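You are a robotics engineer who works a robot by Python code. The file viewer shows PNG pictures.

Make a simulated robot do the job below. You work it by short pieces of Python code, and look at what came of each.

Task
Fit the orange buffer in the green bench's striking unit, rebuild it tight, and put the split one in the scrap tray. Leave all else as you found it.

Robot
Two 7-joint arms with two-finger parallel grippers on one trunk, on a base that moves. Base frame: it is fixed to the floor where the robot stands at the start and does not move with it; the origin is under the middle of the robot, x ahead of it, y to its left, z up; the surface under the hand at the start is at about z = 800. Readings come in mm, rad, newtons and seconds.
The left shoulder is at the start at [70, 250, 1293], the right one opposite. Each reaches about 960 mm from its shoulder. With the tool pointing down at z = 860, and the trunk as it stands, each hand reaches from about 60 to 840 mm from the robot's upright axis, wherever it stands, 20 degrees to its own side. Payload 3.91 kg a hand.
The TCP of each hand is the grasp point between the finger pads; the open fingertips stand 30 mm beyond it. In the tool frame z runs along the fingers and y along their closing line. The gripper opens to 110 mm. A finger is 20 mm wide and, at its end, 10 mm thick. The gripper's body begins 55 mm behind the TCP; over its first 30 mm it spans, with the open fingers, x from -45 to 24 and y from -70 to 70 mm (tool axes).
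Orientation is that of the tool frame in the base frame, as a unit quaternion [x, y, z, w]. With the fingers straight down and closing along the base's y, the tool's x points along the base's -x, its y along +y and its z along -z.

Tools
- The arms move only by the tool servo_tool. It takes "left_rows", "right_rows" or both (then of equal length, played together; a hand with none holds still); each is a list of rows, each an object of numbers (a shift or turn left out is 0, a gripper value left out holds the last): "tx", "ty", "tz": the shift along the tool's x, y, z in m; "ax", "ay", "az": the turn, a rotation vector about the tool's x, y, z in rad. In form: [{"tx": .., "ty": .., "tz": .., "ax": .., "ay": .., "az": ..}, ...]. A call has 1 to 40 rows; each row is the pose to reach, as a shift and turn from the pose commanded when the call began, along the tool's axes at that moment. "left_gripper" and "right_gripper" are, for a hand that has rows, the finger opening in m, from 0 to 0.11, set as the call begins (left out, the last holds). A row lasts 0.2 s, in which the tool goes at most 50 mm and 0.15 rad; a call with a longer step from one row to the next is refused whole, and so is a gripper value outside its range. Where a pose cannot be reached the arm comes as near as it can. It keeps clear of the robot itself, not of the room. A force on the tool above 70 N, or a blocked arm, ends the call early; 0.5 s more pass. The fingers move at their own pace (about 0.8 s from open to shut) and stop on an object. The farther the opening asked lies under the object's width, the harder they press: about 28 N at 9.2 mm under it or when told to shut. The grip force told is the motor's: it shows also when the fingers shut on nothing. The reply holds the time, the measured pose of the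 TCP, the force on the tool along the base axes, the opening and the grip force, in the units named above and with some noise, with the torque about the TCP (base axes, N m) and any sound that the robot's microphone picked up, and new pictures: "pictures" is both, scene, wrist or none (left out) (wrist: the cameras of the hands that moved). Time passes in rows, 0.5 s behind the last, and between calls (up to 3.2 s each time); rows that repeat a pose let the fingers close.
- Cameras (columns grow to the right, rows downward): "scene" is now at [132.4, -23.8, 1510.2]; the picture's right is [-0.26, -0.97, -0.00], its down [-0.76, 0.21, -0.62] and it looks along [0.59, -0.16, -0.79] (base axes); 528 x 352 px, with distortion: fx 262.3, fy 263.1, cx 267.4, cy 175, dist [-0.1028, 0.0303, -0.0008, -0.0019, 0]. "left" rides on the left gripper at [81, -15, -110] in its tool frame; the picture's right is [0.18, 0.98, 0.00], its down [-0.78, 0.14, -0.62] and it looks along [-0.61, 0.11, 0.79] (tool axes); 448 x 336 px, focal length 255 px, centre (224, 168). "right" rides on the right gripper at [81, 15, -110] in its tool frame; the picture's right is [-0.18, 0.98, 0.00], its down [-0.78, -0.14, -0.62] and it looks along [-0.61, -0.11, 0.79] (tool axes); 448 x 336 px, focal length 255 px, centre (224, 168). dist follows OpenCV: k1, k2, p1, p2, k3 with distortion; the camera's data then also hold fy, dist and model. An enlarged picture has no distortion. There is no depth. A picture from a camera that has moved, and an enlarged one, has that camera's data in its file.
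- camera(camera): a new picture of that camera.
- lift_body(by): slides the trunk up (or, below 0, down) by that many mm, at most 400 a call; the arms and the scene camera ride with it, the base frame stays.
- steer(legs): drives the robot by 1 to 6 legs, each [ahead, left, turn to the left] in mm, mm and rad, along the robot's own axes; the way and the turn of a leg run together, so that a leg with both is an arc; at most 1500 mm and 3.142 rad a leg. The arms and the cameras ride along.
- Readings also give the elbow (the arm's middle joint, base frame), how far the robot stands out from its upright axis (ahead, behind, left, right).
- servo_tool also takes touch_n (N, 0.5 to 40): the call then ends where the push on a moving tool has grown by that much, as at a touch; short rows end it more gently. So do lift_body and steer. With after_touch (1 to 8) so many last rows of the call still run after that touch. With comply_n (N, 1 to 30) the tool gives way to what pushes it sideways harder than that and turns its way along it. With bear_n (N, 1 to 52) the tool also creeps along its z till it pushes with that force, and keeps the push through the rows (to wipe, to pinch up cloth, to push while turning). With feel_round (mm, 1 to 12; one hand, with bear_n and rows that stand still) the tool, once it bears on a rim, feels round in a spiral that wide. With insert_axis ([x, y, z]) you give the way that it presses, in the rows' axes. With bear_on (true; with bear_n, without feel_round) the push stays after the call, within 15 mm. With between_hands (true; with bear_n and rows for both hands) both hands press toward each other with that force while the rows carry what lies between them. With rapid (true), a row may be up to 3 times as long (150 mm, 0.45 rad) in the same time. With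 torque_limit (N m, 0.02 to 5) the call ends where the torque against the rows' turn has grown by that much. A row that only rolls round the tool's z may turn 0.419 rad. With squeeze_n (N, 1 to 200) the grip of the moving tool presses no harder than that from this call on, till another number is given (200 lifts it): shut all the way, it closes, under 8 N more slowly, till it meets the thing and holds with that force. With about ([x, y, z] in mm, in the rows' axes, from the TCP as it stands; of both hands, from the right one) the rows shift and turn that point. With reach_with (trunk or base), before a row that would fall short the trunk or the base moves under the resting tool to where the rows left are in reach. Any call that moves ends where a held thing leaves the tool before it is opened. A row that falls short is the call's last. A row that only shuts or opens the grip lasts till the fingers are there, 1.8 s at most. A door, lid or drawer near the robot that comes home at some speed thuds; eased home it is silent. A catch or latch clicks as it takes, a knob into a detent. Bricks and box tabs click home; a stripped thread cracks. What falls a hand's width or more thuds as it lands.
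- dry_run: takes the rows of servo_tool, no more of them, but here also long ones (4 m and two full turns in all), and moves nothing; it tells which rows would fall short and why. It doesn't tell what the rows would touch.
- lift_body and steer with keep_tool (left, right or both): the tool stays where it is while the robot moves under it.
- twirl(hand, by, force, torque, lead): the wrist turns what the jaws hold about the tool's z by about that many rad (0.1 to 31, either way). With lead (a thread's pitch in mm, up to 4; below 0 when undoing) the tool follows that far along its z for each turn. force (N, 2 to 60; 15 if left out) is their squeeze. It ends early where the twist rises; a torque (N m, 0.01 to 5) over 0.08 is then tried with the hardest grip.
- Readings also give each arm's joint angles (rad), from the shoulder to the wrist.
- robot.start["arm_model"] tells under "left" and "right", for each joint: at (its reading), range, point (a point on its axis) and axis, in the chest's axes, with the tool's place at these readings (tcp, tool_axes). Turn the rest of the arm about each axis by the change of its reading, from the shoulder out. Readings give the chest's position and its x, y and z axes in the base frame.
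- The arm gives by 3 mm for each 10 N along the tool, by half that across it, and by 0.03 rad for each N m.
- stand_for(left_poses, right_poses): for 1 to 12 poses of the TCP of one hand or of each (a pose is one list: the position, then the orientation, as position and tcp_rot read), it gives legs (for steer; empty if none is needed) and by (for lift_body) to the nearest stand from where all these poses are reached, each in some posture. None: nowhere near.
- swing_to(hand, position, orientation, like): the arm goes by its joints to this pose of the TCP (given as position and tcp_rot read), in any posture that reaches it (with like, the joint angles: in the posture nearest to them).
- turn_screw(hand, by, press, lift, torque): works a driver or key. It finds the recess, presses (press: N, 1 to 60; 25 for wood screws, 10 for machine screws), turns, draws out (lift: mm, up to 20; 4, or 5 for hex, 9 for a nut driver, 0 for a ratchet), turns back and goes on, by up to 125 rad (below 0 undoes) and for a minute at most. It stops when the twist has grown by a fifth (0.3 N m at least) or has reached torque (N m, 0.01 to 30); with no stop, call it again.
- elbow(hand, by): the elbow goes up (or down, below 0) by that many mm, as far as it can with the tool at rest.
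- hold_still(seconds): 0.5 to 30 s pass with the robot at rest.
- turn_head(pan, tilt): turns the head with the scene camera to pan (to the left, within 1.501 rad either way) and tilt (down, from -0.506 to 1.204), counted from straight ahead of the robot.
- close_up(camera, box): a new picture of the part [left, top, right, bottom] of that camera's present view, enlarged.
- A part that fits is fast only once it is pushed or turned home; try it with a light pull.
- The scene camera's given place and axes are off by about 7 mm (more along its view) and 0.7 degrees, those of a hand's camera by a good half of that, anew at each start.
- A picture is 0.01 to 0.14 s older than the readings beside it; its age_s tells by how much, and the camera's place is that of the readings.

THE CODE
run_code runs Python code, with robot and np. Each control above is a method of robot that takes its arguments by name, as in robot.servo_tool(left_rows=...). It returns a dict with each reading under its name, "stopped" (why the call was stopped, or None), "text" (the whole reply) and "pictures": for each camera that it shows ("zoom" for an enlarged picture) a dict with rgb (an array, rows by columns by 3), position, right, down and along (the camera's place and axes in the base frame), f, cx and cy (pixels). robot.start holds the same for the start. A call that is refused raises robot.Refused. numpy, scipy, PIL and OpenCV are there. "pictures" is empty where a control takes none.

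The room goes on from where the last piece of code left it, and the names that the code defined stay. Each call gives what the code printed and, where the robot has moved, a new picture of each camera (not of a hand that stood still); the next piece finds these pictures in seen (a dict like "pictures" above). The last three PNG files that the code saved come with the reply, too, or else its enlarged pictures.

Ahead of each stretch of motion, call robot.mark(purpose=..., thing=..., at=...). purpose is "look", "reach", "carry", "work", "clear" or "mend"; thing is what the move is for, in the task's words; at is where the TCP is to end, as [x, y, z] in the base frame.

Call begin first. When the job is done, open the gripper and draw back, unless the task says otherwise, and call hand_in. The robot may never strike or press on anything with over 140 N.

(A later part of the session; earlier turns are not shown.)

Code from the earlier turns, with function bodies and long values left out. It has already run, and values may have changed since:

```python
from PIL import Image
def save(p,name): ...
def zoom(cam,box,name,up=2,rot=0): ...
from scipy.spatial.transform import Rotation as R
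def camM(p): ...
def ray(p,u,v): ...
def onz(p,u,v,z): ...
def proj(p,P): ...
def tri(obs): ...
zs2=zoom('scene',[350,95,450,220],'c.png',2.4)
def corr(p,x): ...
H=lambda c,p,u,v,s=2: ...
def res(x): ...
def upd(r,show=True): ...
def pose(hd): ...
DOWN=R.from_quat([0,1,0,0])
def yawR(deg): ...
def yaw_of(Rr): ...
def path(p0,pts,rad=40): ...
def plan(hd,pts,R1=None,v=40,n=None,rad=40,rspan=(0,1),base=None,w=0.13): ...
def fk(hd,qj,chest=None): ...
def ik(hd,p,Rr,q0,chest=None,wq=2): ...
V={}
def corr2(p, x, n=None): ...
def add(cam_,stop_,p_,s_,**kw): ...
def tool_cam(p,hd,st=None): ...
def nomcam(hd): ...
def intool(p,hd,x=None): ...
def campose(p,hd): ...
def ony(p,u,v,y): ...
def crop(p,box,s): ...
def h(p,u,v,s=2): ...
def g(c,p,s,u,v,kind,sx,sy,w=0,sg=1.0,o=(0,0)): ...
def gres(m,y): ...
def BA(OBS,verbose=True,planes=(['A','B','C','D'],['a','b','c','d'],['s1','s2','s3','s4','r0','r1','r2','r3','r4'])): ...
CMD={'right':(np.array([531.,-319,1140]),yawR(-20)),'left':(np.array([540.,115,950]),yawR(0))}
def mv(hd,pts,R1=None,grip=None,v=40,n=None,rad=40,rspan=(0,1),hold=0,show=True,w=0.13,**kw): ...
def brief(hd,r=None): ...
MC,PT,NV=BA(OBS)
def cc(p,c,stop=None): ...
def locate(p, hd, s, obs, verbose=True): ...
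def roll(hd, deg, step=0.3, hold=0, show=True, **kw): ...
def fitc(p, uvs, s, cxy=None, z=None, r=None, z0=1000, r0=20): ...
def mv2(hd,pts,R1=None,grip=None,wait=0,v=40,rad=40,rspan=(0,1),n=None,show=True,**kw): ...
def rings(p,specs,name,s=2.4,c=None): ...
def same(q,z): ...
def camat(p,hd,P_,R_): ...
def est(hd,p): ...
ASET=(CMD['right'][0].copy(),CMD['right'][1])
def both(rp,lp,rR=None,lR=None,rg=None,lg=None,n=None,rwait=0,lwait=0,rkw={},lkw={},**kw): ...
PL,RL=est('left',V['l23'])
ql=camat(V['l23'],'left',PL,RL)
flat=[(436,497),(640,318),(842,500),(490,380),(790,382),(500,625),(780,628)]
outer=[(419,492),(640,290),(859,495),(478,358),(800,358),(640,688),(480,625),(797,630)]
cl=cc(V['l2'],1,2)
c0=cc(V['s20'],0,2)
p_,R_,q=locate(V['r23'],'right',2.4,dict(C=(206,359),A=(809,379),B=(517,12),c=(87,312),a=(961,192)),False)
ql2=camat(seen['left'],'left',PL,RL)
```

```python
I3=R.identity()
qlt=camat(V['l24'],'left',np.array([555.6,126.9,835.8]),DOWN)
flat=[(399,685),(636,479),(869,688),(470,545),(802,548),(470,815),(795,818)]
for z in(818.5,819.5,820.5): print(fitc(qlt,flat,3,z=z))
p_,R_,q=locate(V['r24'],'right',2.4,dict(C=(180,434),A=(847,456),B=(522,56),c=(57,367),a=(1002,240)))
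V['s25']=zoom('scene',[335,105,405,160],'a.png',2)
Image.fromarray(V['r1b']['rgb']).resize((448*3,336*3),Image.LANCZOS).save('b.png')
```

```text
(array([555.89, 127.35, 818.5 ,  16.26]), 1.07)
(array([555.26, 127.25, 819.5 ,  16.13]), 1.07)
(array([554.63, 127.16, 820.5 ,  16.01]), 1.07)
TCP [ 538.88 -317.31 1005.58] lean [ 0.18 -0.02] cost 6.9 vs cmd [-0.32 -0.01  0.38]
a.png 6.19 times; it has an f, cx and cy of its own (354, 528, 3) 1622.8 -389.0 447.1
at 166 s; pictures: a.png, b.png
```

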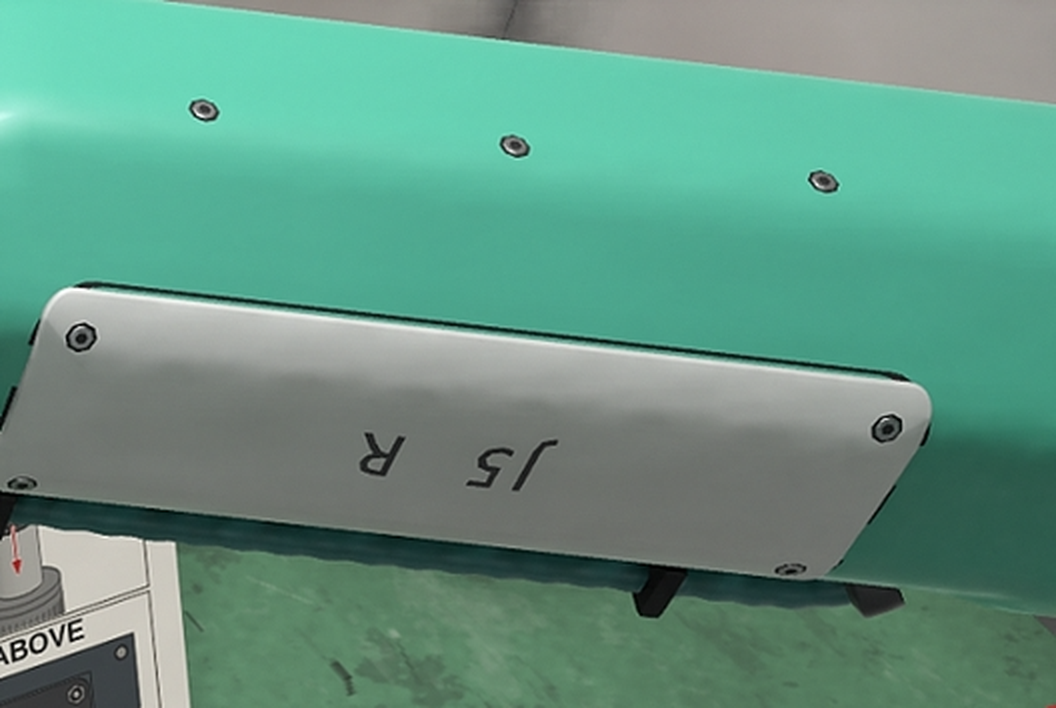

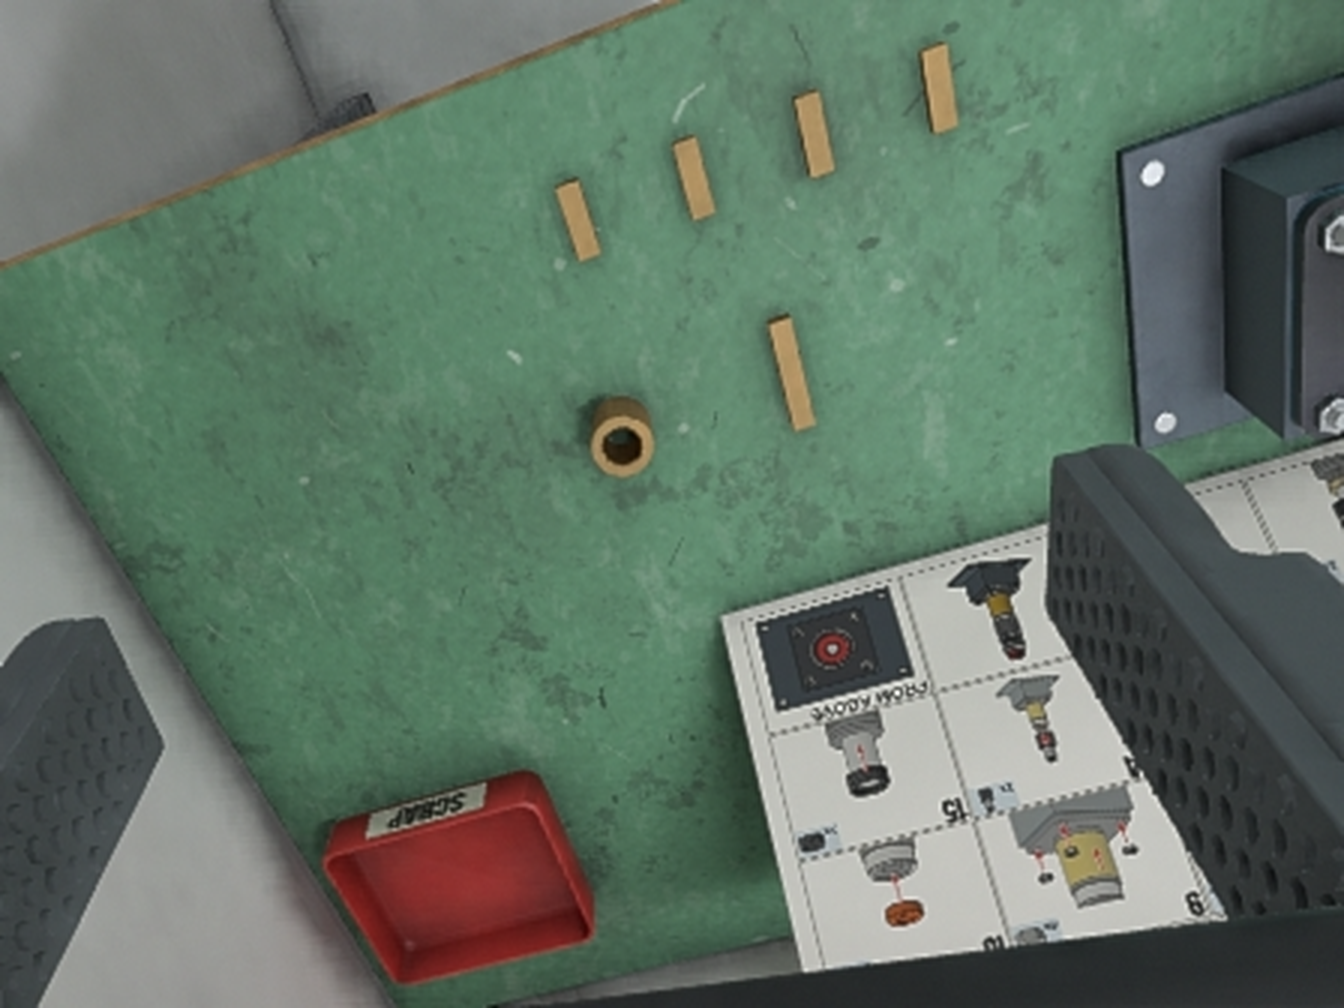

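```python
a_=cc(V['r1b'],2,1); b_=cc(zs2,0,0); b_['position']=b_['position']+[.8,.4,0]
T=[tri([h(a_,*x,3),h(b_,*y,2.4)]) for x,y in [((325,858),(721,165)),((533,806),(541,229)),((594,937),(453,124)),((400,982),(603,74))]]
print(T); TC=np.mean([t[0] for t in T],0); print('tray rim centre',TC)
print('board corner',onz(*h(a_,722,617,3),808),'edge',[onz(*h(a_,803,971,3),z) for z in(900,950,1000)])
print('wall/bench right edge',onz(*h(a_,0,375,3),807),onz(*h(a_,393,1000,3),807))
def tiltR(yaw,tl): return R.from_euler('z',yaw,degrees=True)*R.from_euler('y',-tl,degrees=True)*DOWN
for yw,tl in((-10,25),(-10,30),(-10,35),(-20,30),(-10,40)):
    Rt=tiltR(yw,tl); ring=np.array([792,-762,828]); P=ring-Rt.apply([0,0,22])
    rows=plan('right',[(539,-317,1060),(590,-600,1040),(700,-745,980),P],Rt,base=CMD['right'],n=10)
    qj,e,a,el=ik('right',P,Rt,np.array([0.93,0.81,-1.07,0.89,-2.21,0.85,-2.55]))
    print(yw,tl,P,qj,round(e,1),el,robot.dry_run(right_rows=rows)['text'])
```

```text
[(array([ 765.22, -827.4 ,  841.24]), [1.6, 1.6]), (array([ 764.67, -710.08,  820.12]), [0.5, 0.5]), (array([ 848.61, -690.92,  841.84]), [0.3, 0.3]), (array([ 869.6 , -814.58,  838.24]), [1.0, 1.0])]
tray rim centre [ 812.02 -760.75  835.36]
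board corner [ 671.15 -591.87  808.  ] edge [array([ 838.87, -575.88,  900.  ]), array([ 786.97, -578.67,  950.  ]), array([ 735.07, -581.45, 1000.  ])]
wall/bench right edge [ 490.78 -897.58  807.  ] [ 913.95 -836.22  807.  ]
-10 25 [ 782.84 -760.39  847.94] [ 1.16  0.86 -1.65  0.78 -1.58  0.67 -2.97] 8.4 [ 368.3  -685.08 1184.49] right hand would fall short: row 10 (row 10: joint 7 at its end (1 is at the shoulder); short by 14.0 mm and 0.017 rad; another posture of the arm reaches the last pose; with reach_with the robot looks for a place from which the rows are in reach)
-10 30 [ 781.17 -760.09  847.05] [ 1.14  0.88 -1.64  0.81 -1.59  0.57 -2.97] 3.0 [ 359.16 -691.55 1181.14] every row is in reach
-10 35 [ 779.57 -759.81  846.02] [ 0.94  0.89 -1.25  0.85 -1.85  0.58 -2.97] 0.1 [ 333.28 -695.42 1144.55] every row is in reach
-20 30 [ 781.66 -758.24  847.05] [ 0.9   0.83 -1.04  0.81 -2.08  0.78 -2.77] 0.0 [ 343.15 -677.61 1125.83] every row is in reach
-10 40 [ 778.07 -759.54  844.85] [ 0.81  0.89 -1.04  0.9  -2.01  0.53 -2.94] 0.0 [ 313.66 -696.54 1121.38] every row is in reach
at 166 s; pictures: scene
```

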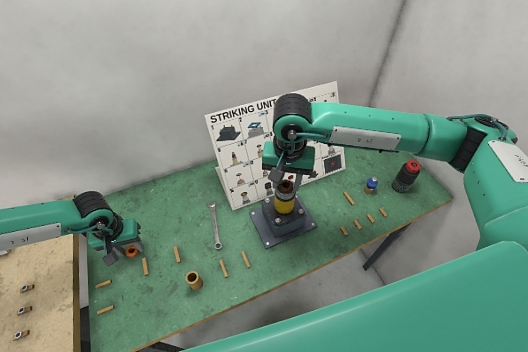

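```python
r=upd(robot.servo_tool(right_rows=[{}]*3,left_rows=[{}]*3,right_gripper=0.0,left_gripper=0.0),False); brief('right'); brief('left')
V['l26']=zoom('left',[164,60,284,180],'b.png',3)
robot.mark(purpose='carry',thing='split buffer (right), orange buffer (left)',at=[790,-753,846])
CMD['right']=(np.array([539.0,-317.3,1005.4]),CMD['right'][1])
r=both([(539,-317.3,1030)],[(555.5,126.8,860)],rkw=dict(n=4),lkw=dict(n=4))
V['l27']=robot.close_up(camera='left',box=[164,60,284,180])['pictures']['zoom']
V['r27']=zoom('right',[164,60,284,180],'a.png',3)
V['s27']=zoom('scene',[266,174,306,204],'c.png',3)
```

```text
right t 167.4 p [ 537.7 -316.7 1004.3] yaw -24.8 lean [0.14 0.09] F [-0.2, -0.2, 0.1] T [0.01, 0.01, -0.02] w 34.7 gf 27.9 j [1.126, 0.756, -1.311, 2.044, -1.887, 1.663, -1.48] el [393.9, -658.2, 1167.1]
   > left_mean force: [-0.17, -0.04, 0.06]
   > right_mean force: [-0.11, 0.03, -0.05]
left t 167.4 p [555.9 127.9 835.1] yaw -0.0 lean [-0.11 -0.11] F [-0.1, -0.6, 0.3] T [-0.02, 0.01, -0.01] w 34.2 gf 28.8 j [1.395, 0.84, -2.075, 1.791, -1.869, 0.986, -2.068] el [388.4, 385.7, 1233.8]
   > left_mean force: [-0.17, -0.04, 0.06]
   > right_mean force: [-0.11, 0.03, -0.05]
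b.png 2.80 times; it has an f, cx and cy of its own (336, 448, 3) 713.0 224.0 302.4
right t 168.5 p [ 537.3 -318.2 1028.9] yaw -24.7 lean [0.14 0.09] F [0.3, 0.9, 0.6] T [0.0, -0.04, -0.01] w 34.7 gf 27.6 j [1.159, 0.759, -1.286, 2.059, -1.841, 1.698, -1.47] el [393.9, -660.7, 1178.4]
left t 168.5 p [555.6 128.  858.5] yaw -0.0 lean [-0.11 -0.11] F [0.1, -0.1, -0.5] T [0.04, 0.02, -0.02] w 34.2 gf 28.4 j [1.431, 0.862, -2.061, 1.833, -1.848, 1.025, -2.07] el [383.1, 393.2, 1247.1]
a.png 2.80 times; it has an f, cx and cy of its own (336, 448, 3) 713.0 224.0 302.4
c.png 11.80 times; it has an f, cx and cy of its own (354, 528, 3) 3096.3 43.2 11.5
at 169 s; pictures: scene, right, left, b.png, a.png, c.png
```

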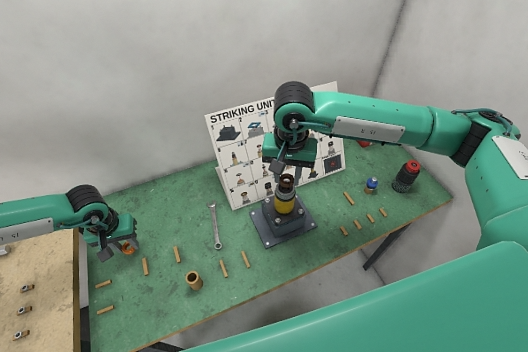

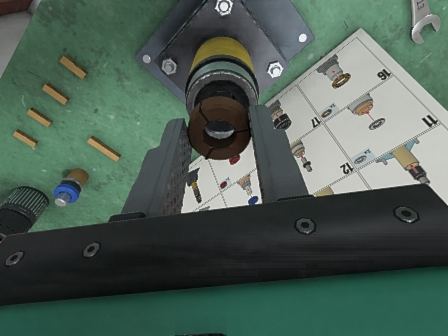

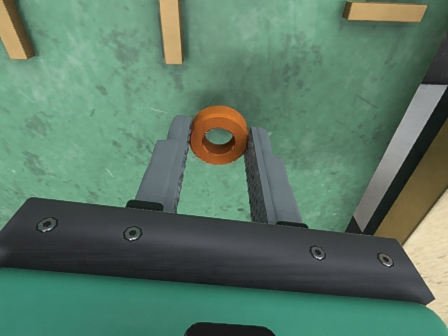

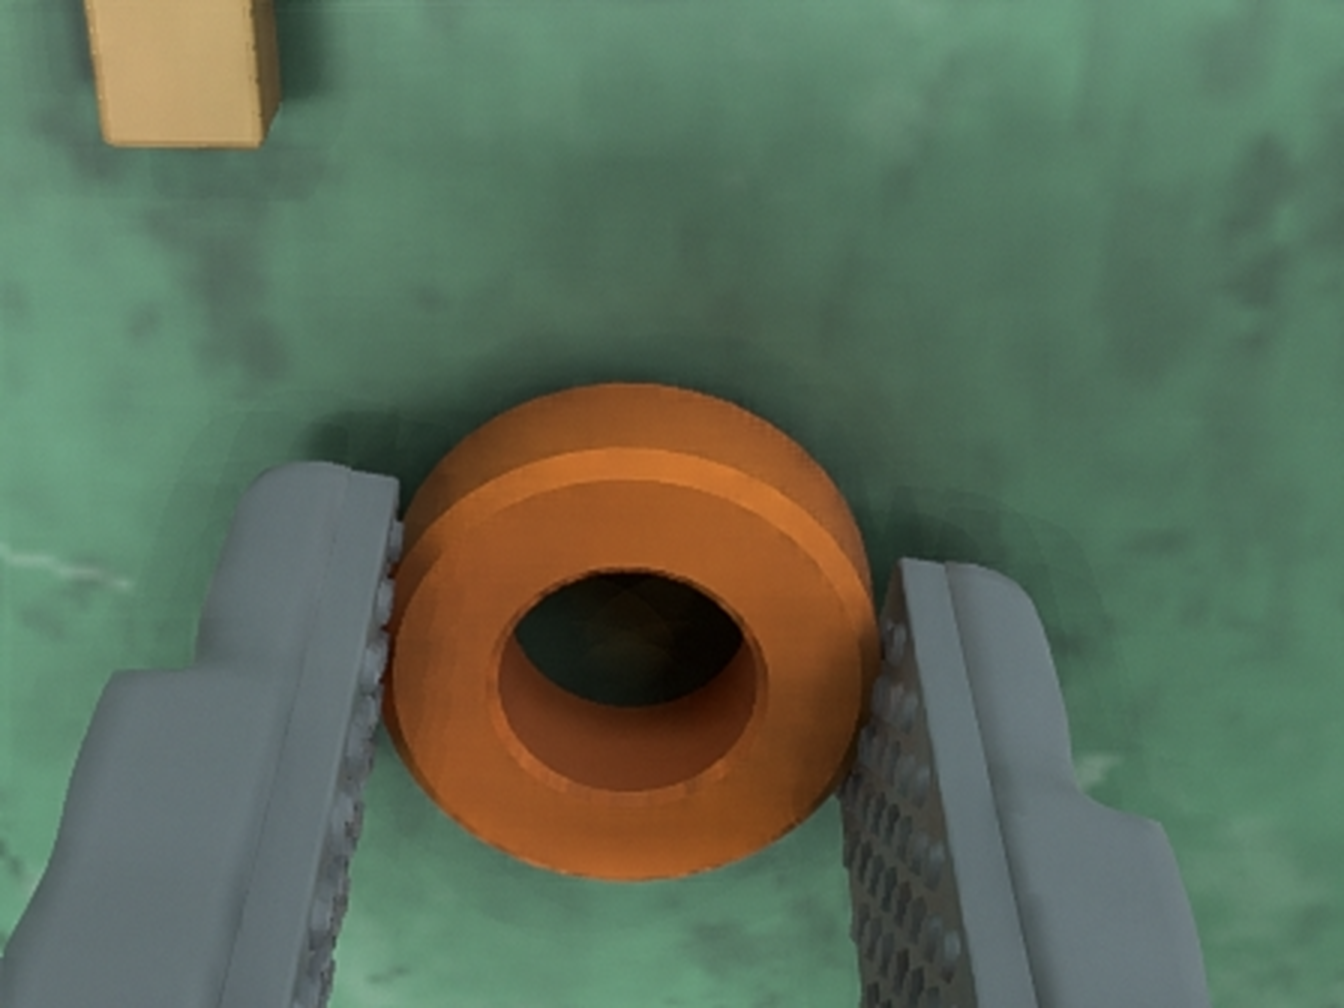

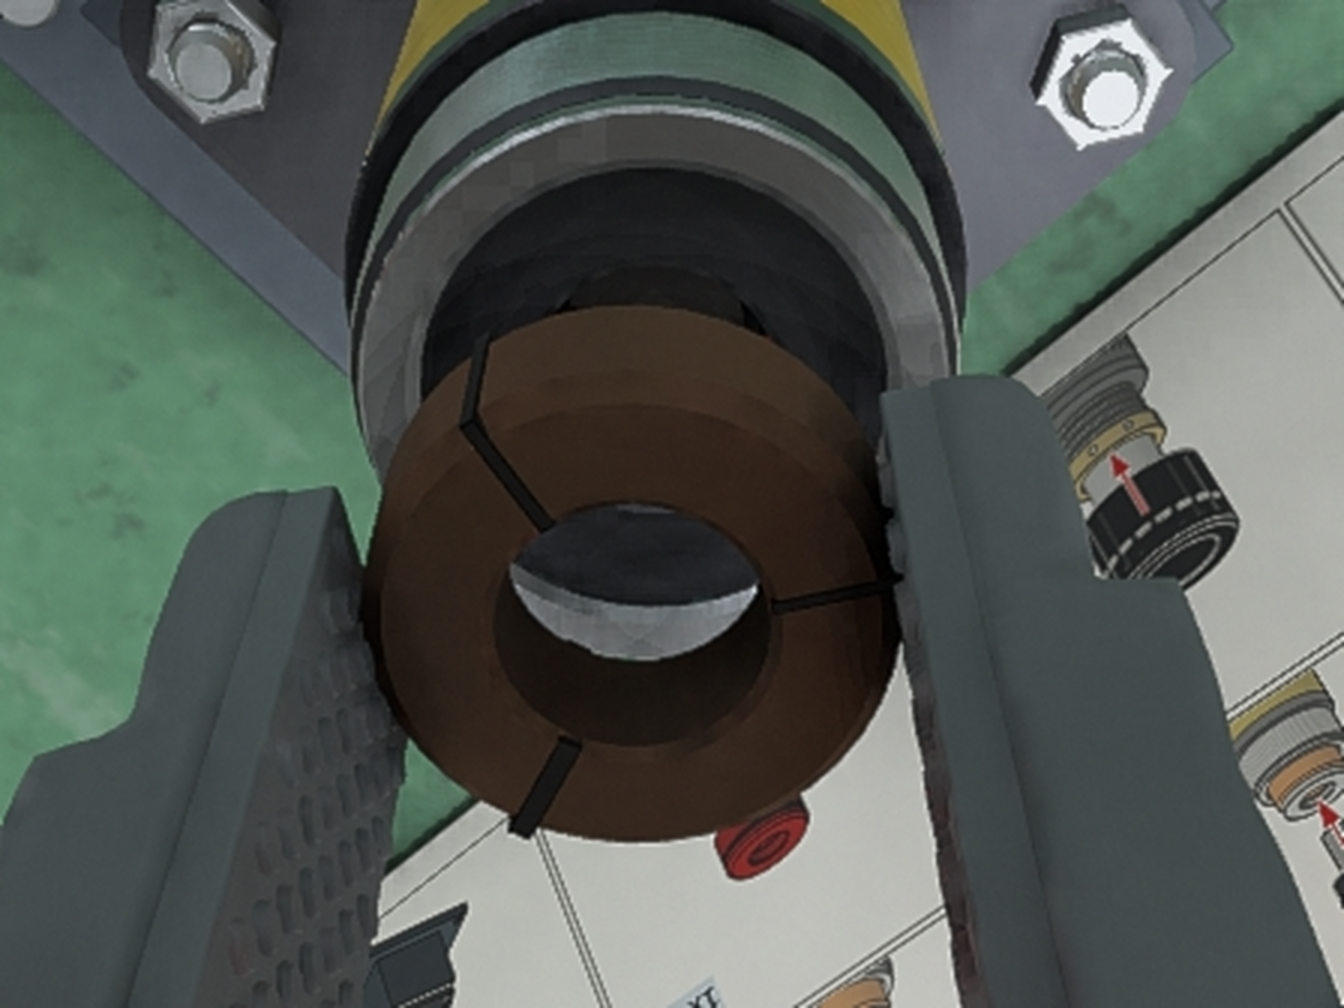

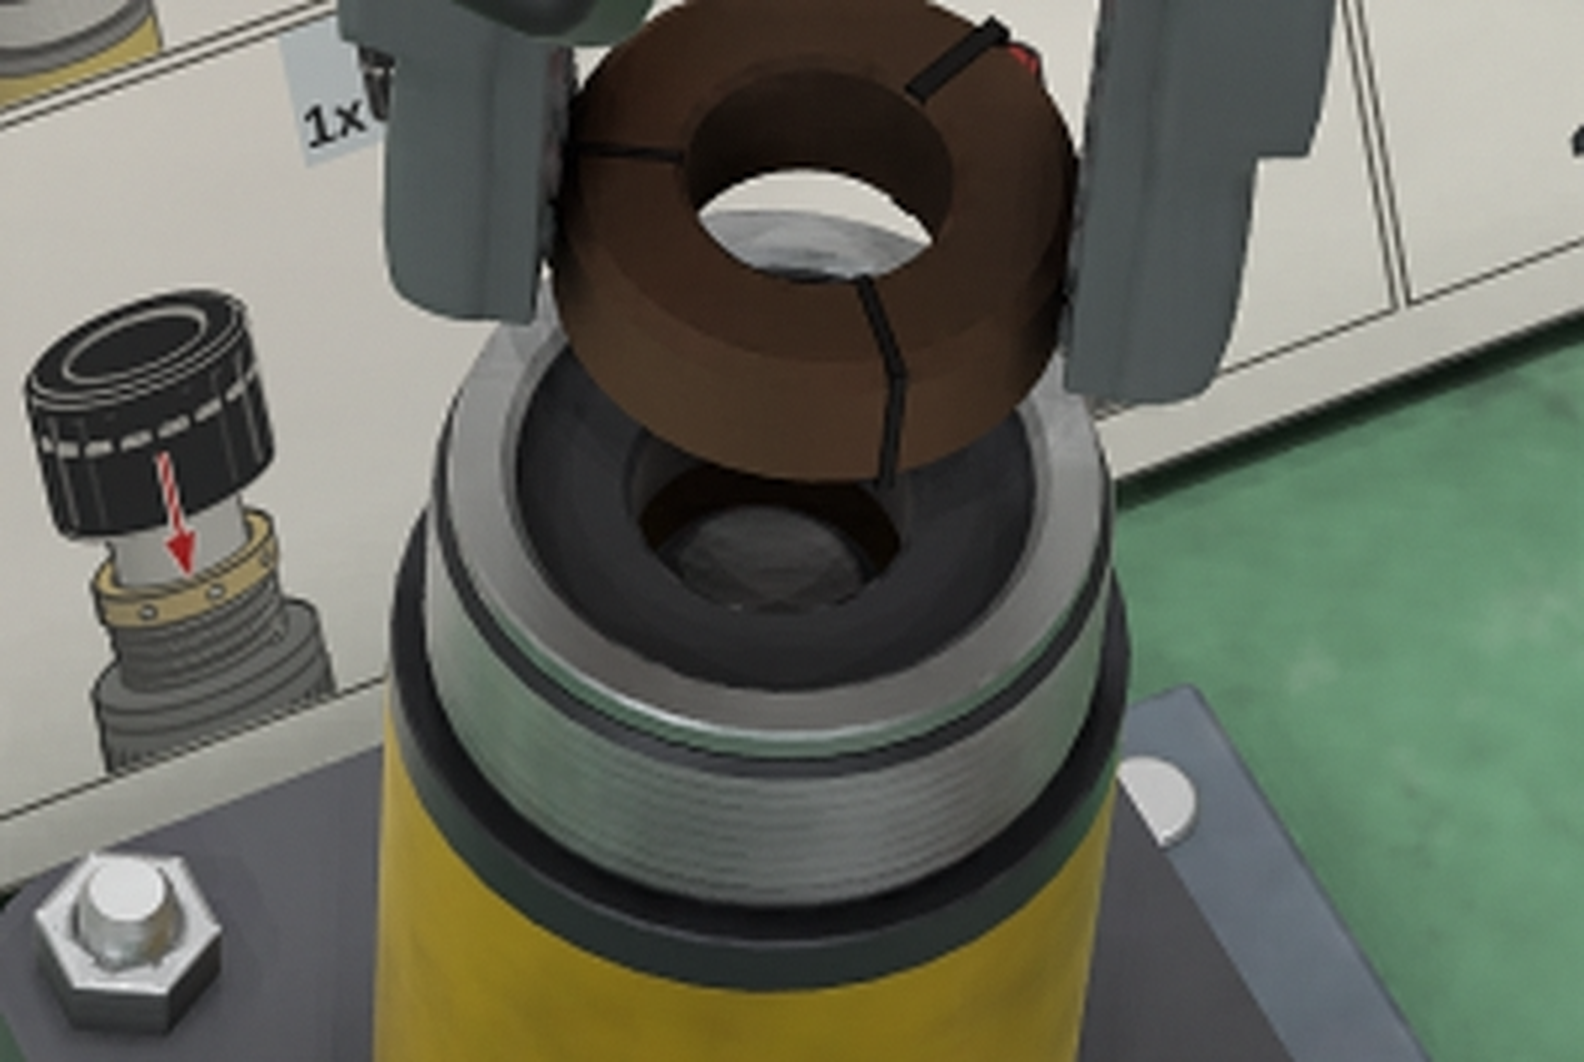

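```python
Rt=tiltR(-22,32); ringT=np.array([797,-757,826.5]); PTRAY=ringT-Rt.apply([0,0,22.5]); print(PTRAY)
rp=[(545,-360,1055),(600,-620,1050),(750,-738,985),PTRAY+[-8,2,55]]; lp=[(555,110,960),(539.2,-150,1085),(539.2,-317.4,1062)]
rr=plan('right',rp,Rt,base=CMD['right'],n=24,rad=80,rspan=(.15,.95)); lr=plan('left',lp,yawR(-25),base=CMD['left'],n=24,rad=90)
print(robot.dry_run(right_rows=rr,left_rows=lr)['text'])
r=both(rp,lp,Rt,yawR(-25),rkw=dict(n=24,rad=80,rspan=(.15,.95)),lkw=dict(n=24,rad=90))
V['l28']=zoom('left',[130,0,320,142],'a.png',2.4)
V['r28']=zoom('right',[100,30,340,210],'b.png',2.4)
V['s28']=zoom('scene',[335,90,415,160],'c.png',2)
```

```text
[ 785.95 -752.53  845.58]
every row is in reach
right t 174.4 p [ 774.1 -753.   899.3] yaw -22.5 lean [ 27.88 -11.38] F [-0.4, 0.1, -0.1] T [0.01, 0.01, 0.01] w 34.7 gf 27.5 j [0.997, 0.969, -1.23, 1.066, -2.114, 0.812, -2.505] el [325.1, -719.4, 1172.6]
left t 174.4 p [ 538.8 -316.2 1063.8] yaw -25.0 lean [ 0.09 -0.14] F [0.0, -0.5, 0.3] T [0.02, 0.0, 0.03] w 34.2 gf 28.6 j [1.642, -0.077, -1.752, 1.504, -1.491, 1.386, -2.011] el [512.4, 52.7, 1319.0]
a.png 2.36 times; it has an f, cx and cy of its own (336, 448, 3) 600.4 221.6 396.1
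b.png 1.87 times; it has an f, cx and cy of its own (336, 448, 3) 475.3 231.5 257.6
c.png 4.83 times; it has an f, cx and cy of its own (354, 528, 3) 1266.3 -273.4 426.6
at 174 s; pictures: scene, right, left, a.png, b.png, c.png
```

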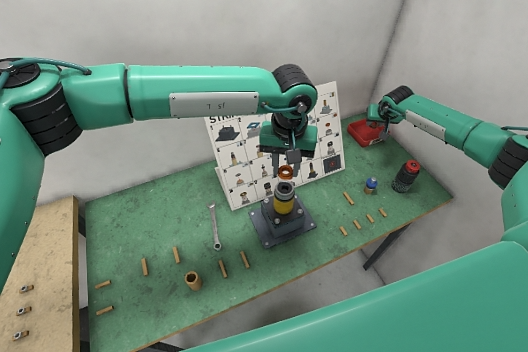

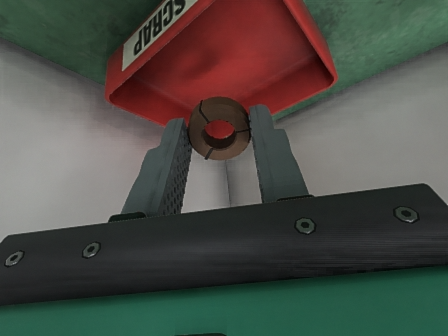

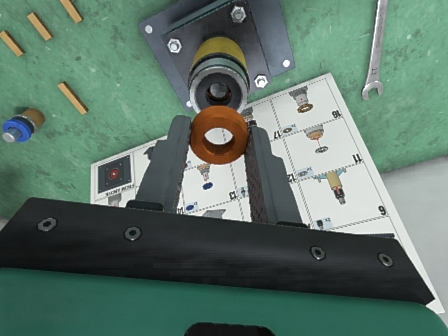

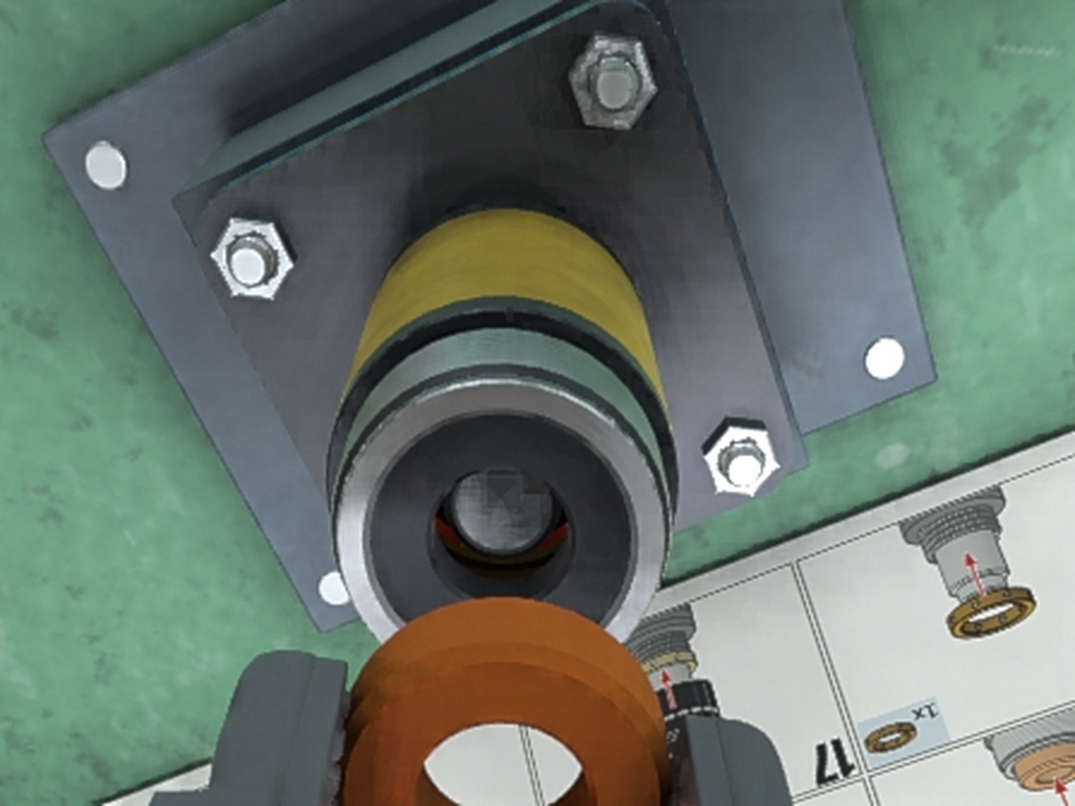

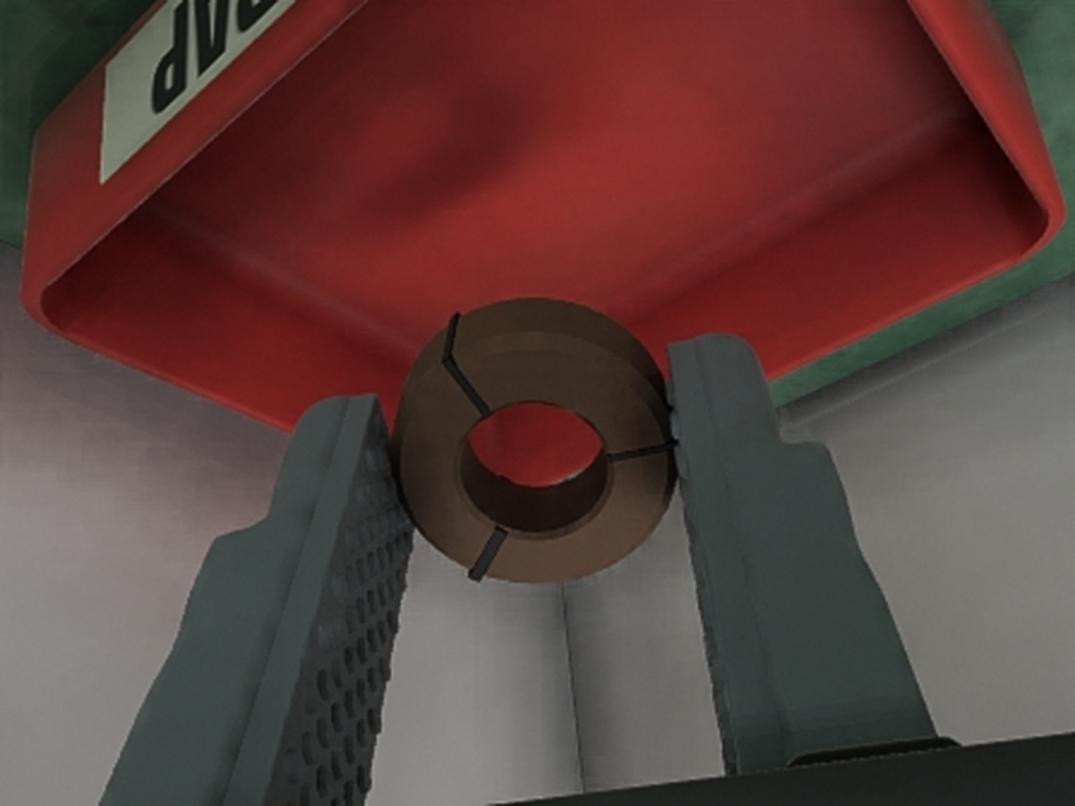

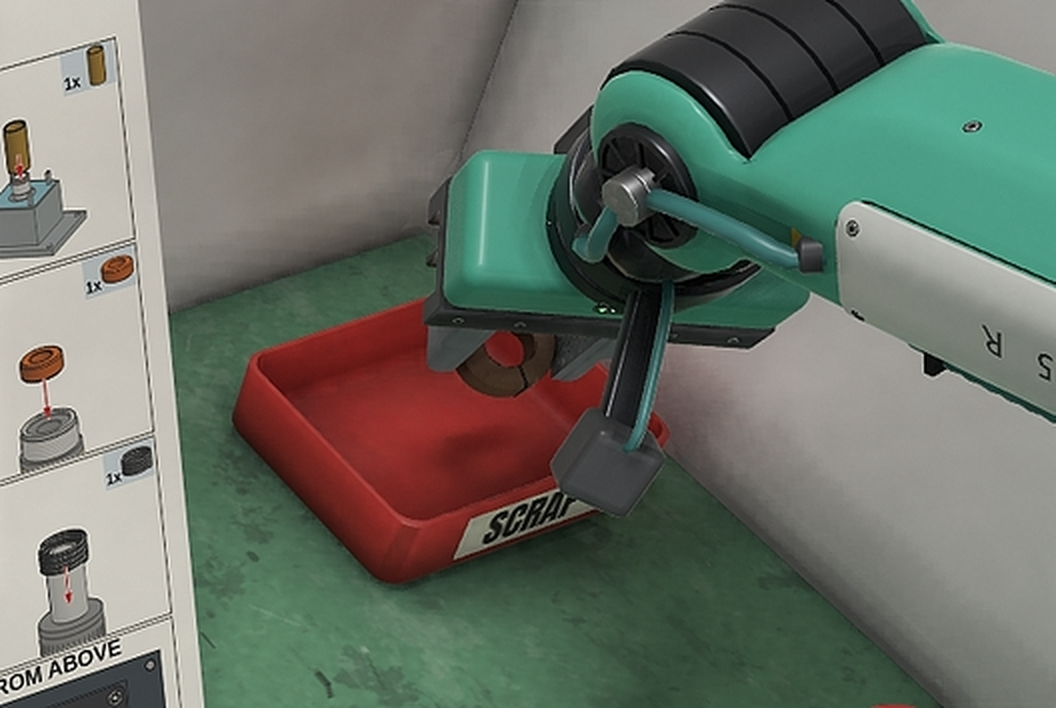

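```python
p_,R_,q=locate(V['l28'],'left',2.4,dict(C=(247,265),A=(743,470),B=(615,87),c=(106,166),a=(885,358)))
print('seat',fitc(q,[(371,530),(410,448),(500,415),(592,450),(630,540),(395,610),(610,615)],2.4,z=976.8), 'rim',fitc(q,[(334,520),(380,425),(500,376),(620,425),(668,535),(360,610),(645,610)],2.4,z=976.5))
V['l28b']=zoom('left',[164,60,284,180],'a.png',3)
qr=cc(V['r28'],2); print('rim corners',onz(*h(qr,30,305,2.4),840.5),onz(*h(qr,1058,225,2.4),840.5),'near rim',onz(*h(qr,365,0,2.4),840.5),onz(*h(qr,200,150,2.4),840.5))
print('floor',onz(*h(qr,150,203,2.4),810),onz(*h(qr,965,112,2.4),810))
print(pose('right')[1].apply([0,0,1]),Rt.apply([0,0,1]))
```

```text
TCP [ 538.99 -315.81 1063.22] lean [ 0.04 -0.09] cost 1.3 vs cmd [-0.21  1.59  1.22]
seat (array([ 539.83, -317.22,  976.8 ,   18.6 ]), 0.55) rim (array([ 539.57, -317.18,  976.5 ,   23.43]), 0.66)
a.png 2.80 times; it has an f, cx and cy of its own (336, 448, 3) 713.0 224.0 302.4
rim corners [ 762.46 -825.37  840.5 ] [ 844.87 -690.69  840.5 ] near rim [ 751.14 -750.85  840.5 ] [ 755.88 -782.17  840.5 ]
floor [ 781.17 -822.38  810.  ] [ 848.33 -698.97  810.  ]
[ 0.49 -0.2  -0.85] [ 0.49 -0.2  -0.85]
at 174 s; pictures: a.png
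```

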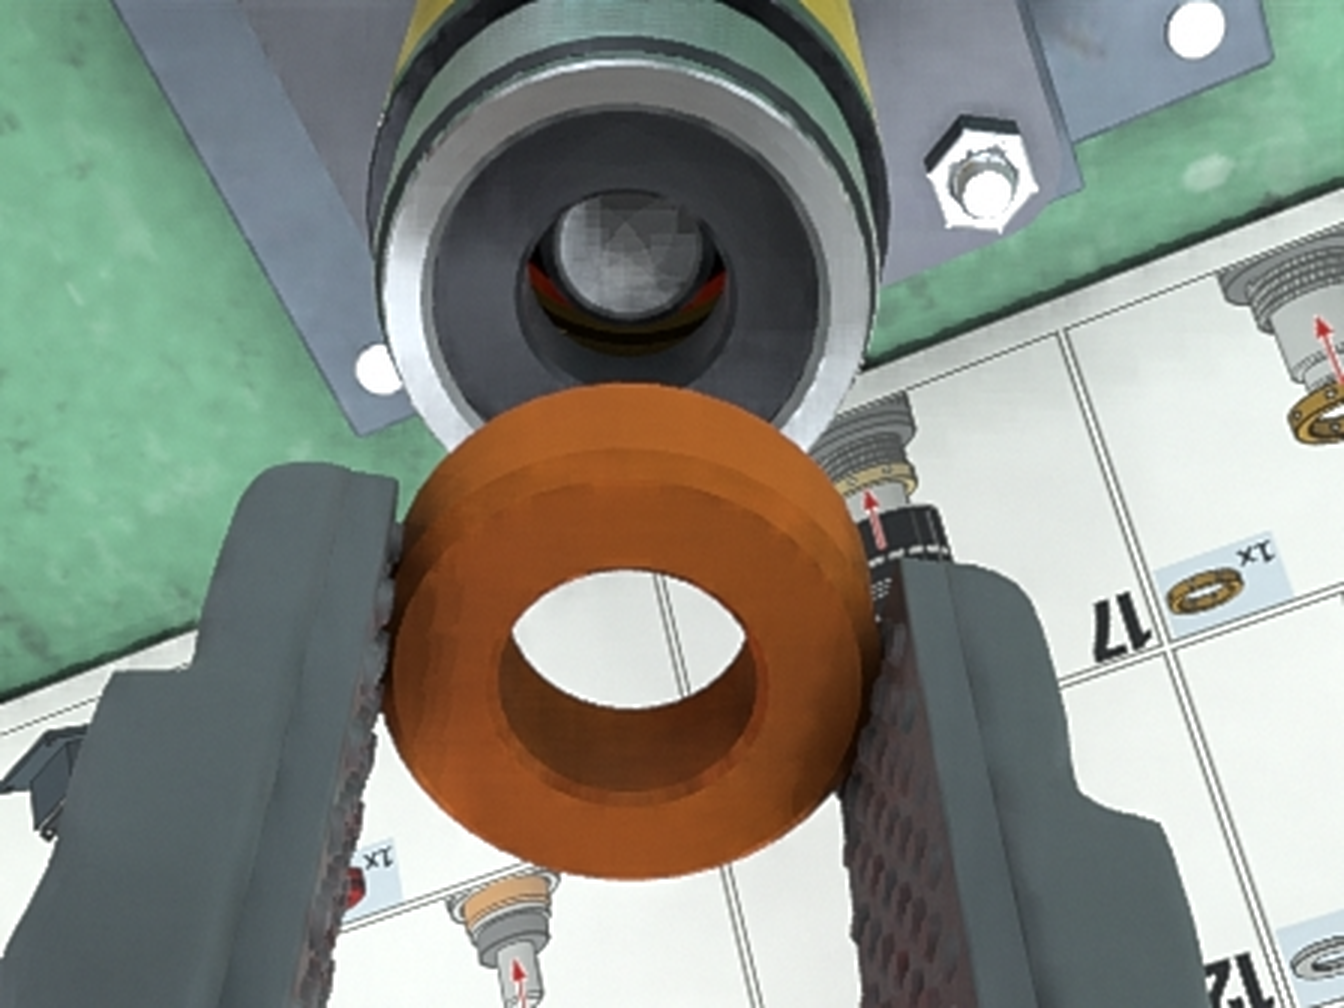

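```python
CMD['left']=(np.array([539.0,-315.9,1063.2]),CMD['left'][1])
robot.mark(purpose='carry',thing='split buffer (right), orange buffer (left)',at=list(PTRAY))
r=both([PTRAY+[0,0,5]],[(539.4,-317.3,1045),(539.4,-317.3,1013)],rkw=dict(n=7),lkw=dict(n=7,rad=5))
V['l29']=zoom('left',[130,0,320,142],'a.png',2.4)
V['s29']=zoom('scene',[266,174,306,204],'c.png',3)
V['s29b']=zoom('scene',[335,100,415,160],'b.png',2)
```

```text
right t 176.1 p [ 782.4 -753.5  849. ] yaw -22.5 lean [ 27.88 -11.38] F [0.8, 0.7, -1.2] T [0.0, 0.02, -0.01] w 34.7 gf 27.8 j [0.96, 0.88, -1.239, 0.909, -2.094, 0.719, -2.562] el [342.0, -692.5, 1148.9]
left t 176.1 p [ 539.3 -318.  1011.3] yaw -25.0 lean [0. 0.] F [0.1, -0.6, 0.1] T [-0.04, 0.01, -0.03] w 34.2 gf 28.0 j [1.573, -0.094, -1.81, 1.473, -1.55, 1.33, -2.014] el [512.6, 40.3, 1289.6]
a.png 2.36 times; it has an f, cx and cy of its own (336, 448, 3) 600.4 221.6 396.1
c.png 11.80 times; it has an f, cx and cy of its own (354, 528, 3) 3096.3 43.2 11.5
b.png 5.64 times; it has an f, cx and cy of its own (354, 528, 3) 1480.1 -363.0 439.0
at 176 s; pictures: scene, right, left, a.png, c.png, b.png
```

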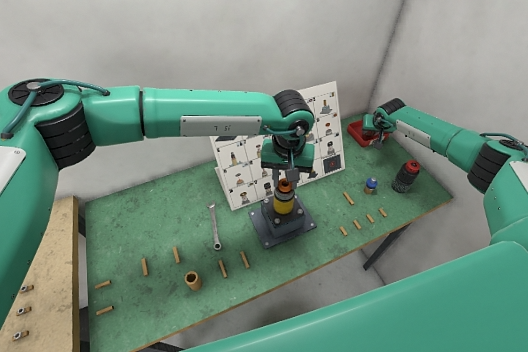

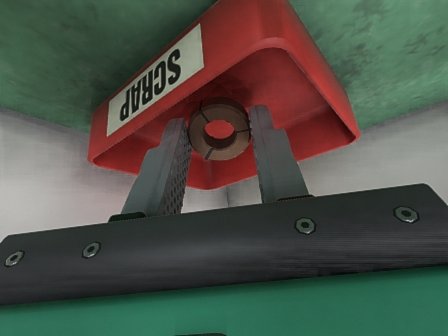

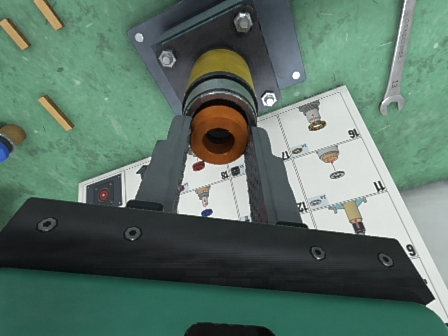

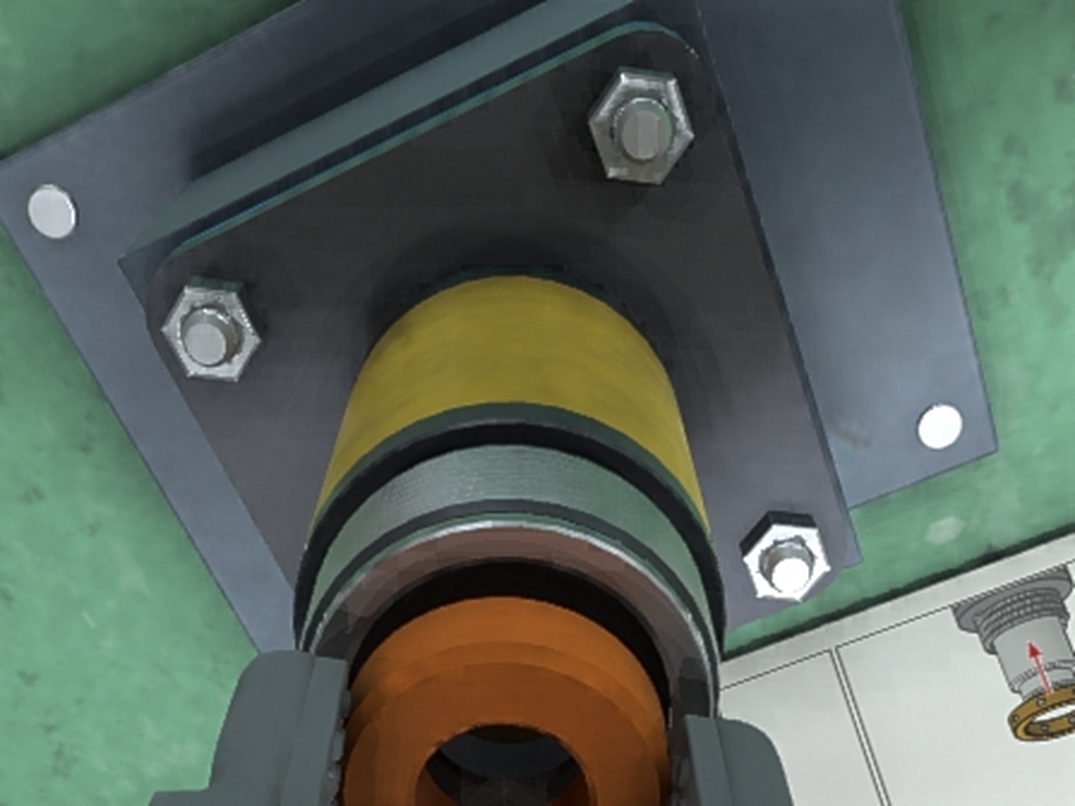

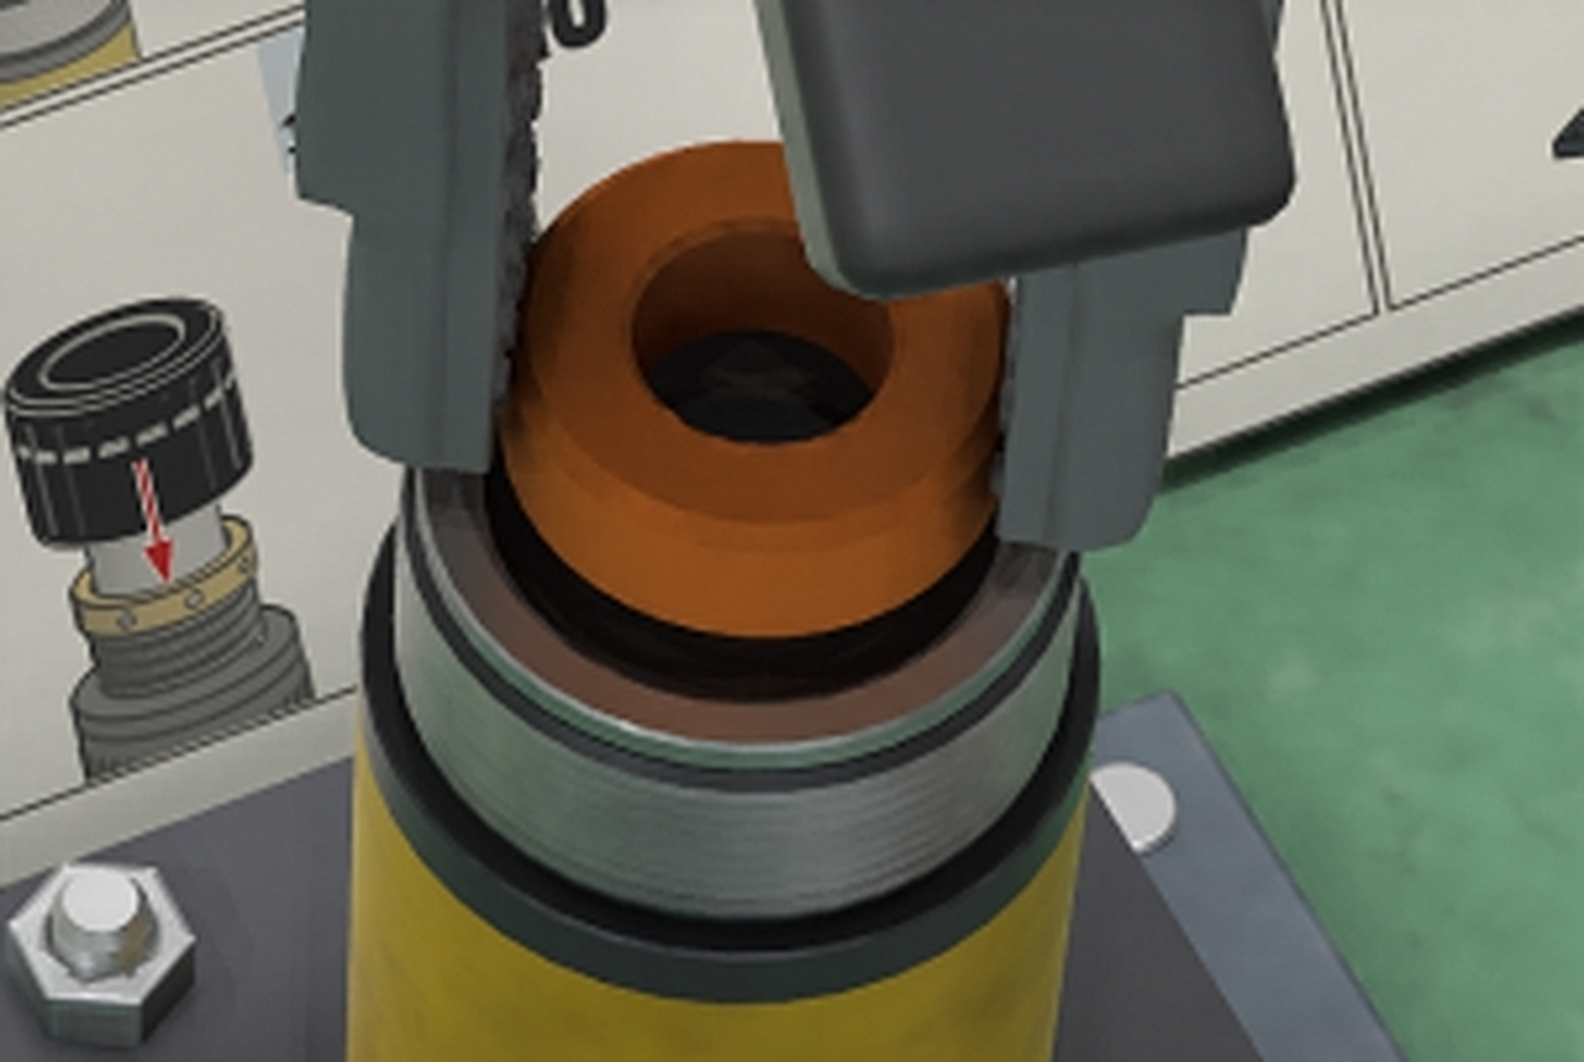

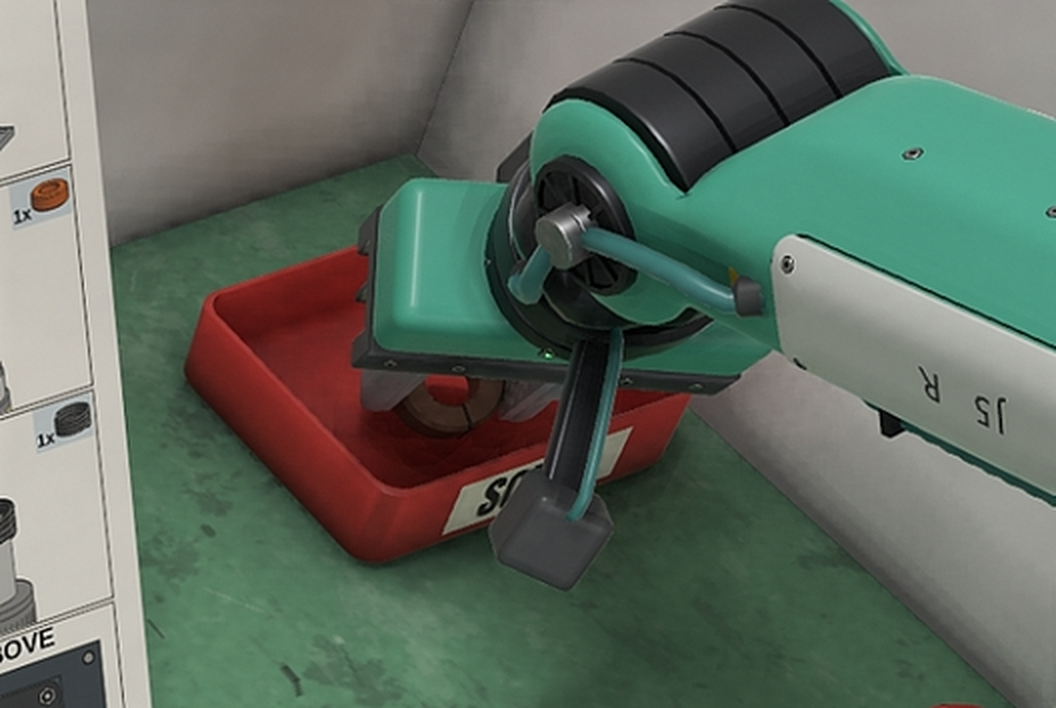

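```python
p_,R_,q=locate(V['l29'],'left',2.4,dict(C=(206,344),A=(790,577),B=(645,134),c=(52,212),a=(939,426)))
c0=cc(V['s29'],0,2); uv=np.array(h(c0,100,900,3)[1:]); d=uv-proj(c0,PT['A'])[0]; print('shift',d); c0['cx']+=d[0]; c0['cy']+=d[1]
print('buffer hole (scene)',fitc(c0,[(632,330),(680,252),(750,232),(893,345),(850,418),(765,445),(680,415)],3,z=p_[2]-16.9))
print('rim inner (scene)',fitc(c0,[(484,500),(520,602),(620,678),(750,703),(880,672),(975,585)],3,z=977.5,r=19.0))
print('rim inner (left)',fitc(q,[(345,680),(400,600),(500,560),(600,587),(660,660)],2.4,z=977.0,r=18.6))
```

```text
TCP [ 539.6  -317.89 1011.95] lean [-0.02  0.01] cost 7.6 vs cmd [ 0.2  -0.59 -1.05]
shift [-1.88  0.99]
buffer hole (scene) (array([ 539.23, -318.29,  995.05,    9.13]), 0.38)
rim inner (scene) (array([ 539.68, -317.71,  977.5 ,   19.  ]), 1.49)
rim inner (left) (array([ 539.47, -317.53,  977.  ,   18.6 ]), 0.74)
at 176 s; pictures: none, as the robot has not moved
```

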